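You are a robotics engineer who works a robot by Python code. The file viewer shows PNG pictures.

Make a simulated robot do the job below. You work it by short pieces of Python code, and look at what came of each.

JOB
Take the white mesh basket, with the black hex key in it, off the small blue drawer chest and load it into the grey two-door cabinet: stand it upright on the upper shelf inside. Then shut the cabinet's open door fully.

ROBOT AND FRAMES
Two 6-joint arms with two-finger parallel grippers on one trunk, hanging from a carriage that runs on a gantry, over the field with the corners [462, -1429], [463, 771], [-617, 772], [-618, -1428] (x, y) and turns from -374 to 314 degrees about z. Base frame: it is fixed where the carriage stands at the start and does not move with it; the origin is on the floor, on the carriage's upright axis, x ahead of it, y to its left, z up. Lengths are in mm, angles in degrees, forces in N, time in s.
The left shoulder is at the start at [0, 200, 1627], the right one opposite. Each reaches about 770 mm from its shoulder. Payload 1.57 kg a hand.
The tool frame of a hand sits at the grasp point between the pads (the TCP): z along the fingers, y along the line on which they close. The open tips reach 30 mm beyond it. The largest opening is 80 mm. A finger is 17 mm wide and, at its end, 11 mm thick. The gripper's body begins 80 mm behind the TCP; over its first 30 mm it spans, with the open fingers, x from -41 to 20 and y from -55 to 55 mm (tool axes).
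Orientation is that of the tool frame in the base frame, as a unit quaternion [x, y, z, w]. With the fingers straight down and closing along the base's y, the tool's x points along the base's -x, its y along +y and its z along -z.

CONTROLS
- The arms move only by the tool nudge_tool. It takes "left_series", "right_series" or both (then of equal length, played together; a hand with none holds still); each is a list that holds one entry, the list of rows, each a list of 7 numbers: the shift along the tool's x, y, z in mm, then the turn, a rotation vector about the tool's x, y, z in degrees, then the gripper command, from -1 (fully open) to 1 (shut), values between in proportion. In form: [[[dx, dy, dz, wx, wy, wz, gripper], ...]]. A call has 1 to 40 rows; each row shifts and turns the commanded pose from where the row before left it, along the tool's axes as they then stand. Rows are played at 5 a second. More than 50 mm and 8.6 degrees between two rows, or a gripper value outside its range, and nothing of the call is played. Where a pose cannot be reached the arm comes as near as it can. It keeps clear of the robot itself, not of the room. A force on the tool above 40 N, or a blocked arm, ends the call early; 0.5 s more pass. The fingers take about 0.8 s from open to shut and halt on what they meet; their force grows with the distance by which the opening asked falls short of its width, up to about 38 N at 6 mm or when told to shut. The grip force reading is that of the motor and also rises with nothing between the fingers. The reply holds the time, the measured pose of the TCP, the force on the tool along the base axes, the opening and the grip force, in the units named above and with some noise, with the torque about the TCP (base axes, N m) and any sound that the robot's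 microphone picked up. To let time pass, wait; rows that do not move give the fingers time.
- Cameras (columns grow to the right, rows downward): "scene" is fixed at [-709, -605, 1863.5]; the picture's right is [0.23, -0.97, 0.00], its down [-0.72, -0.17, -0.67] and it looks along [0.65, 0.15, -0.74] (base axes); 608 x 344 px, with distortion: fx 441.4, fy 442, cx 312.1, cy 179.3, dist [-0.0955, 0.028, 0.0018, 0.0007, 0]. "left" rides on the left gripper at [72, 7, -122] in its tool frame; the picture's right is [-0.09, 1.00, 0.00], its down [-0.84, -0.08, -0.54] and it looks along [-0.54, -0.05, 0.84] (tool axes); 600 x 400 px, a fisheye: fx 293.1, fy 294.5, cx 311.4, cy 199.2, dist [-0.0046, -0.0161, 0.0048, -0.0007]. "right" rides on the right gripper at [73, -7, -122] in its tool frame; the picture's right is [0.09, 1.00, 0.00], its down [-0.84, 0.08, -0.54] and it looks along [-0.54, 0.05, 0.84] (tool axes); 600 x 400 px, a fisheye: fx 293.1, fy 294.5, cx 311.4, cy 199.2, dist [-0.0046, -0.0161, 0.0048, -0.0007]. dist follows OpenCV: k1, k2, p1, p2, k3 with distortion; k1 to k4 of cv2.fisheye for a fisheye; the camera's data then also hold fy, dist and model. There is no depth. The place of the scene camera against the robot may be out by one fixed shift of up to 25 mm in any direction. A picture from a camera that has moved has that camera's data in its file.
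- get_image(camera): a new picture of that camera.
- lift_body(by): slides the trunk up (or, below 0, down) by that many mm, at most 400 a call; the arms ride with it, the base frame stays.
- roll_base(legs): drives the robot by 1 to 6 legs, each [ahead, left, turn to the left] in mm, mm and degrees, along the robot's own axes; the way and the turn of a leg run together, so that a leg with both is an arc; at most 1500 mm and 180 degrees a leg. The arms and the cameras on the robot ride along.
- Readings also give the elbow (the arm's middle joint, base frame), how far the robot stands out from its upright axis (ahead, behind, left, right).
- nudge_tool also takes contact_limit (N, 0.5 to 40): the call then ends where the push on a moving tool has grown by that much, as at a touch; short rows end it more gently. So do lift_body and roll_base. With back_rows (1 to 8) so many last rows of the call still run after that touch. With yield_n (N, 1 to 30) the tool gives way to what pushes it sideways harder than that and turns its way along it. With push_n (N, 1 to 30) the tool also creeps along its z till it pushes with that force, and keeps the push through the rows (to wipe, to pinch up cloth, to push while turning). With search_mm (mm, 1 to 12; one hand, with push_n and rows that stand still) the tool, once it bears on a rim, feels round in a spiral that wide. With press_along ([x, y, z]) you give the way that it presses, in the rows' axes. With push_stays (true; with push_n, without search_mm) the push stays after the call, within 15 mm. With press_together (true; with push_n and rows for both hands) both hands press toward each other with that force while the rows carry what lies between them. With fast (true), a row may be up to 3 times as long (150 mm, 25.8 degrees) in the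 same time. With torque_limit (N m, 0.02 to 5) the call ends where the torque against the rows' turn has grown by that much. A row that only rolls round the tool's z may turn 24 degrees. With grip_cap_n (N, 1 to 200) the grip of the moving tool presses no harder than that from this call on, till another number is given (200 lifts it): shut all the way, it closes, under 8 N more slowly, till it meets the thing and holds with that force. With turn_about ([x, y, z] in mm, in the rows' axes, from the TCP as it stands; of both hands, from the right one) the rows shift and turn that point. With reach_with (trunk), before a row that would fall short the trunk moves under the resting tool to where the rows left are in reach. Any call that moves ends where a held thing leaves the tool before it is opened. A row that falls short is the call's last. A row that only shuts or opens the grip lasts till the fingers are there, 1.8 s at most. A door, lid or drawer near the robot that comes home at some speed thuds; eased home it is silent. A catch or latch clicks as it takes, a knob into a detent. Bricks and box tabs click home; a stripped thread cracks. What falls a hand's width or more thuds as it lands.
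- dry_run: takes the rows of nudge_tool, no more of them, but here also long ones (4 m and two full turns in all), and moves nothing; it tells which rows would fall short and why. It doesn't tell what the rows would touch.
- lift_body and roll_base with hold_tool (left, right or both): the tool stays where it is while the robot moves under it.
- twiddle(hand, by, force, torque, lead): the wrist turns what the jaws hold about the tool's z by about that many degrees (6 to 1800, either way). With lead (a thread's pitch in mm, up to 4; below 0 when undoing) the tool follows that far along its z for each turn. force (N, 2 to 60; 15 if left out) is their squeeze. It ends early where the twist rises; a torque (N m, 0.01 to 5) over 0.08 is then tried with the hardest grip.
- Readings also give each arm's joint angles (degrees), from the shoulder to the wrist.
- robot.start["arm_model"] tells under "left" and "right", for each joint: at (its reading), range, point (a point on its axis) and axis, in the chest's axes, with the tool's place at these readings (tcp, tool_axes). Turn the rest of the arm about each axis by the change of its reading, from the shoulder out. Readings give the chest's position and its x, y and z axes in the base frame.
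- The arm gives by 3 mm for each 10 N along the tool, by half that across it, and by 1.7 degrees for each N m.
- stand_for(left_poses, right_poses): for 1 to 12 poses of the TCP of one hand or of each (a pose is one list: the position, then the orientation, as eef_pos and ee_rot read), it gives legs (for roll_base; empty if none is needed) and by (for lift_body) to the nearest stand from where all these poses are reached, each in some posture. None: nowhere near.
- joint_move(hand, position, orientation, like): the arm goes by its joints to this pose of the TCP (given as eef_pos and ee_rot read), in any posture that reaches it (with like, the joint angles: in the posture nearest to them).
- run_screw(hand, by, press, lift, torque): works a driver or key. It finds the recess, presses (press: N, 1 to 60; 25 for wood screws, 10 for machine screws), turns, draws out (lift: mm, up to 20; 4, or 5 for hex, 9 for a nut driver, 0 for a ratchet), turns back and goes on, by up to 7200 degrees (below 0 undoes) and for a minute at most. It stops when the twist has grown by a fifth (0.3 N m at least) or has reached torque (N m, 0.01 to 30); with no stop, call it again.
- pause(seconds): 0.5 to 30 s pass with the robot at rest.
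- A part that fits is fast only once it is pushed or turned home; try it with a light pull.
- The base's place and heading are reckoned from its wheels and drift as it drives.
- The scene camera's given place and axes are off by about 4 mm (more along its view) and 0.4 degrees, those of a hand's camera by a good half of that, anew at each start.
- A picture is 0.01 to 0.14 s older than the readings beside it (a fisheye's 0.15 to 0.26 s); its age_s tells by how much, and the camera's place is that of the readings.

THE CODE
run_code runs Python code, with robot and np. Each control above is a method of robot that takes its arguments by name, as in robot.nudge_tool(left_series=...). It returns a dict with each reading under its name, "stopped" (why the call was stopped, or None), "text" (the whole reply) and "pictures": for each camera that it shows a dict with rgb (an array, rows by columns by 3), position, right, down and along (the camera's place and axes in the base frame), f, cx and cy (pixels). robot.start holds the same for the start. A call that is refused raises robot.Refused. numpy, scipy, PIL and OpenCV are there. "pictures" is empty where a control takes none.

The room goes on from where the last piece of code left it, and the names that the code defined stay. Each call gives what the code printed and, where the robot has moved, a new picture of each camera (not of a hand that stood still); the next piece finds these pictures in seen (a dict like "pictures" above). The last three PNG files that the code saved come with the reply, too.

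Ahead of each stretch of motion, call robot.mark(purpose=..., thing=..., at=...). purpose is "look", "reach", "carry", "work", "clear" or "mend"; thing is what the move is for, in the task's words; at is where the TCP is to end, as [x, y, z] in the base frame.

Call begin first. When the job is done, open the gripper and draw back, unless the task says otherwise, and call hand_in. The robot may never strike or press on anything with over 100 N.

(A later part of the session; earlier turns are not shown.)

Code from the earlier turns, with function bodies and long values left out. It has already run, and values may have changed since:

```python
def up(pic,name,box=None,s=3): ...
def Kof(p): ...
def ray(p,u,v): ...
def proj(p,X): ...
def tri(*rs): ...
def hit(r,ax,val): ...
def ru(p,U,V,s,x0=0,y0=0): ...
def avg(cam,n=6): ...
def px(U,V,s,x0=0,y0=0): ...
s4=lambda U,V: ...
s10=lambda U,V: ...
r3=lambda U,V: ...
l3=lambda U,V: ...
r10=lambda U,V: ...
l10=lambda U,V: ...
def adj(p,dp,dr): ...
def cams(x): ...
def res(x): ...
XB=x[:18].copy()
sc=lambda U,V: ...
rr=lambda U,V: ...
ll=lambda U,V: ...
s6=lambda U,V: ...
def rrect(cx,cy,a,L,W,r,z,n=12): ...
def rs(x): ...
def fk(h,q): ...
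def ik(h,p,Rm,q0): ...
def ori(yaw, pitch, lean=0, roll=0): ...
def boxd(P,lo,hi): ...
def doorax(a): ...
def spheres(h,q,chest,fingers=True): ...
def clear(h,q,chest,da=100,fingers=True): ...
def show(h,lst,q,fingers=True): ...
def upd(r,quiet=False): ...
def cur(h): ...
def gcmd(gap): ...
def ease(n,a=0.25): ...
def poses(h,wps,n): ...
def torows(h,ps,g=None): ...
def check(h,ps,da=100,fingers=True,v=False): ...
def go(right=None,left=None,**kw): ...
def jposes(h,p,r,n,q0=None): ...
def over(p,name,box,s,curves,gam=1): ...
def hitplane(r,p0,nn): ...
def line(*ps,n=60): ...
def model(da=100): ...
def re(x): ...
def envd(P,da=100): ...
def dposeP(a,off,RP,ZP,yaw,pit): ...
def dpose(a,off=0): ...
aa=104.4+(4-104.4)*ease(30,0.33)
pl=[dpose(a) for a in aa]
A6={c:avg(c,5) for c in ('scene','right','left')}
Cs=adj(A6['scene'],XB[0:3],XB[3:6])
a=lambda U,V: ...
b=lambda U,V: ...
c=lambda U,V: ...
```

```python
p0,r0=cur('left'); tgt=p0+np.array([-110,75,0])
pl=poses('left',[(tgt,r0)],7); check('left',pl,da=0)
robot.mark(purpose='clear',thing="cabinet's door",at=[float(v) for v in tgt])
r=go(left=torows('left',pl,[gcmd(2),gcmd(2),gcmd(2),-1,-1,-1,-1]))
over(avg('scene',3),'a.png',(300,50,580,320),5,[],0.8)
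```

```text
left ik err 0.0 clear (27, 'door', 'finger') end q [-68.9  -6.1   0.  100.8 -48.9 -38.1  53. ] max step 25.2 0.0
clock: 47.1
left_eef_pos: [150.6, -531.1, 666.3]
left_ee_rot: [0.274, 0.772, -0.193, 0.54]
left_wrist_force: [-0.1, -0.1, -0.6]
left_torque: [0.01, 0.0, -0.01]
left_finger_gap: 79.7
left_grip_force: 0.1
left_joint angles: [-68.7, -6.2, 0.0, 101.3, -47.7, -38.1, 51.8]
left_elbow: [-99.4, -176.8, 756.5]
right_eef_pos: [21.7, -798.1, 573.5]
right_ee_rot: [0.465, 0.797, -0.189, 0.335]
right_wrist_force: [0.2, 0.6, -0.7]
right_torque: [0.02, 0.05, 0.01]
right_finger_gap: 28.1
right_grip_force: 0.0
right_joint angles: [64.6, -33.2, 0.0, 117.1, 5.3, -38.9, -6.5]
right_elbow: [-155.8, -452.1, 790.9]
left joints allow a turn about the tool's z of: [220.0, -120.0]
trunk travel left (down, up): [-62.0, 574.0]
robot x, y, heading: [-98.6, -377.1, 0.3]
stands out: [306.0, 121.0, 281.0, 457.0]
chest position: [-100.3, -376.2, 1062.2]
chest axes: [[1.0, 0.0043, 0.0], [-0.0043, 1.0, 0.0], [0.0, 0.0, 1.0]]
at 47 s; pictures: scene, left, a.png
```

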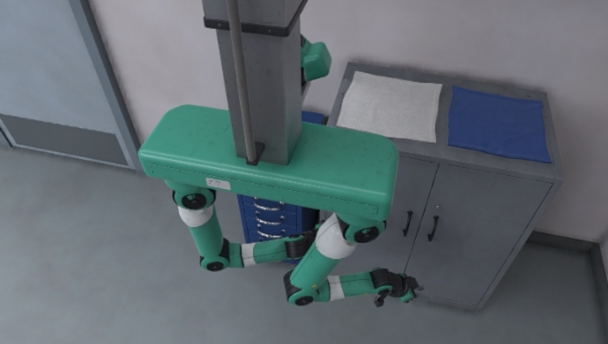

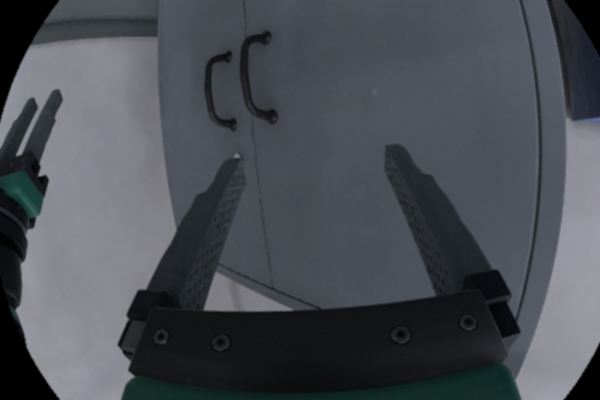

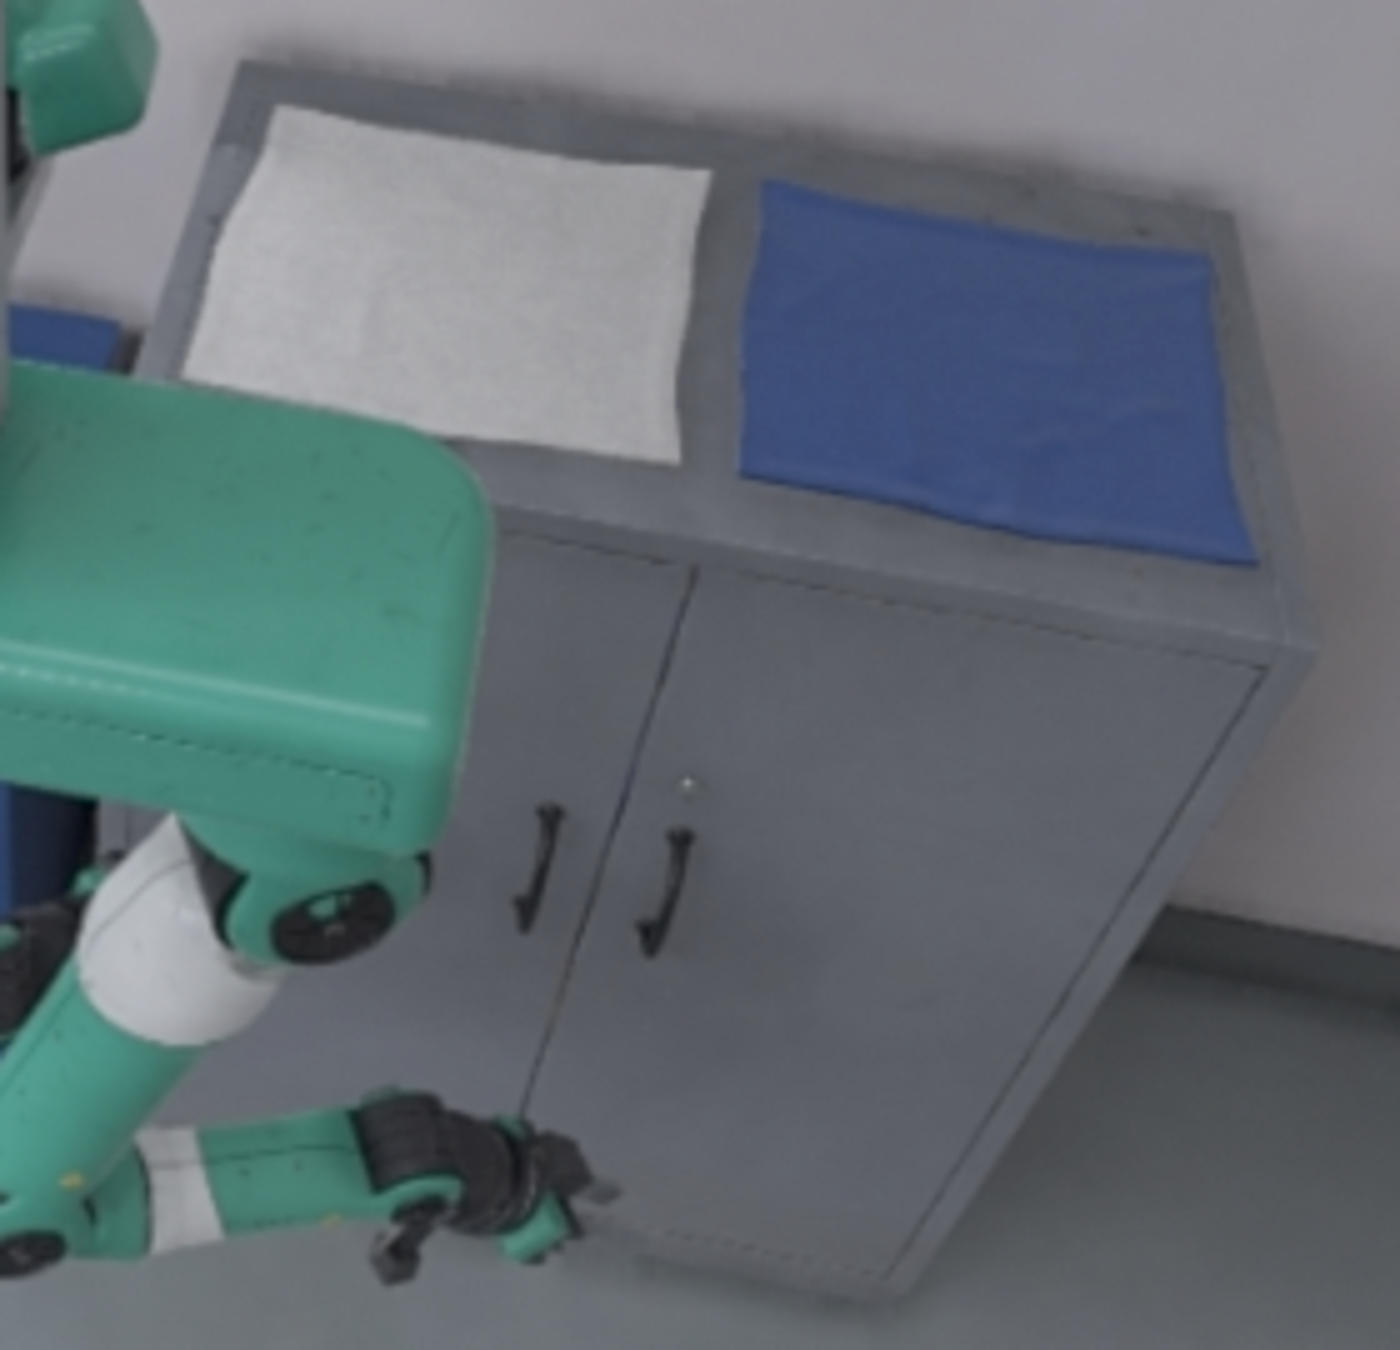

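Request:
hand_in()

```text
Handed in.
```

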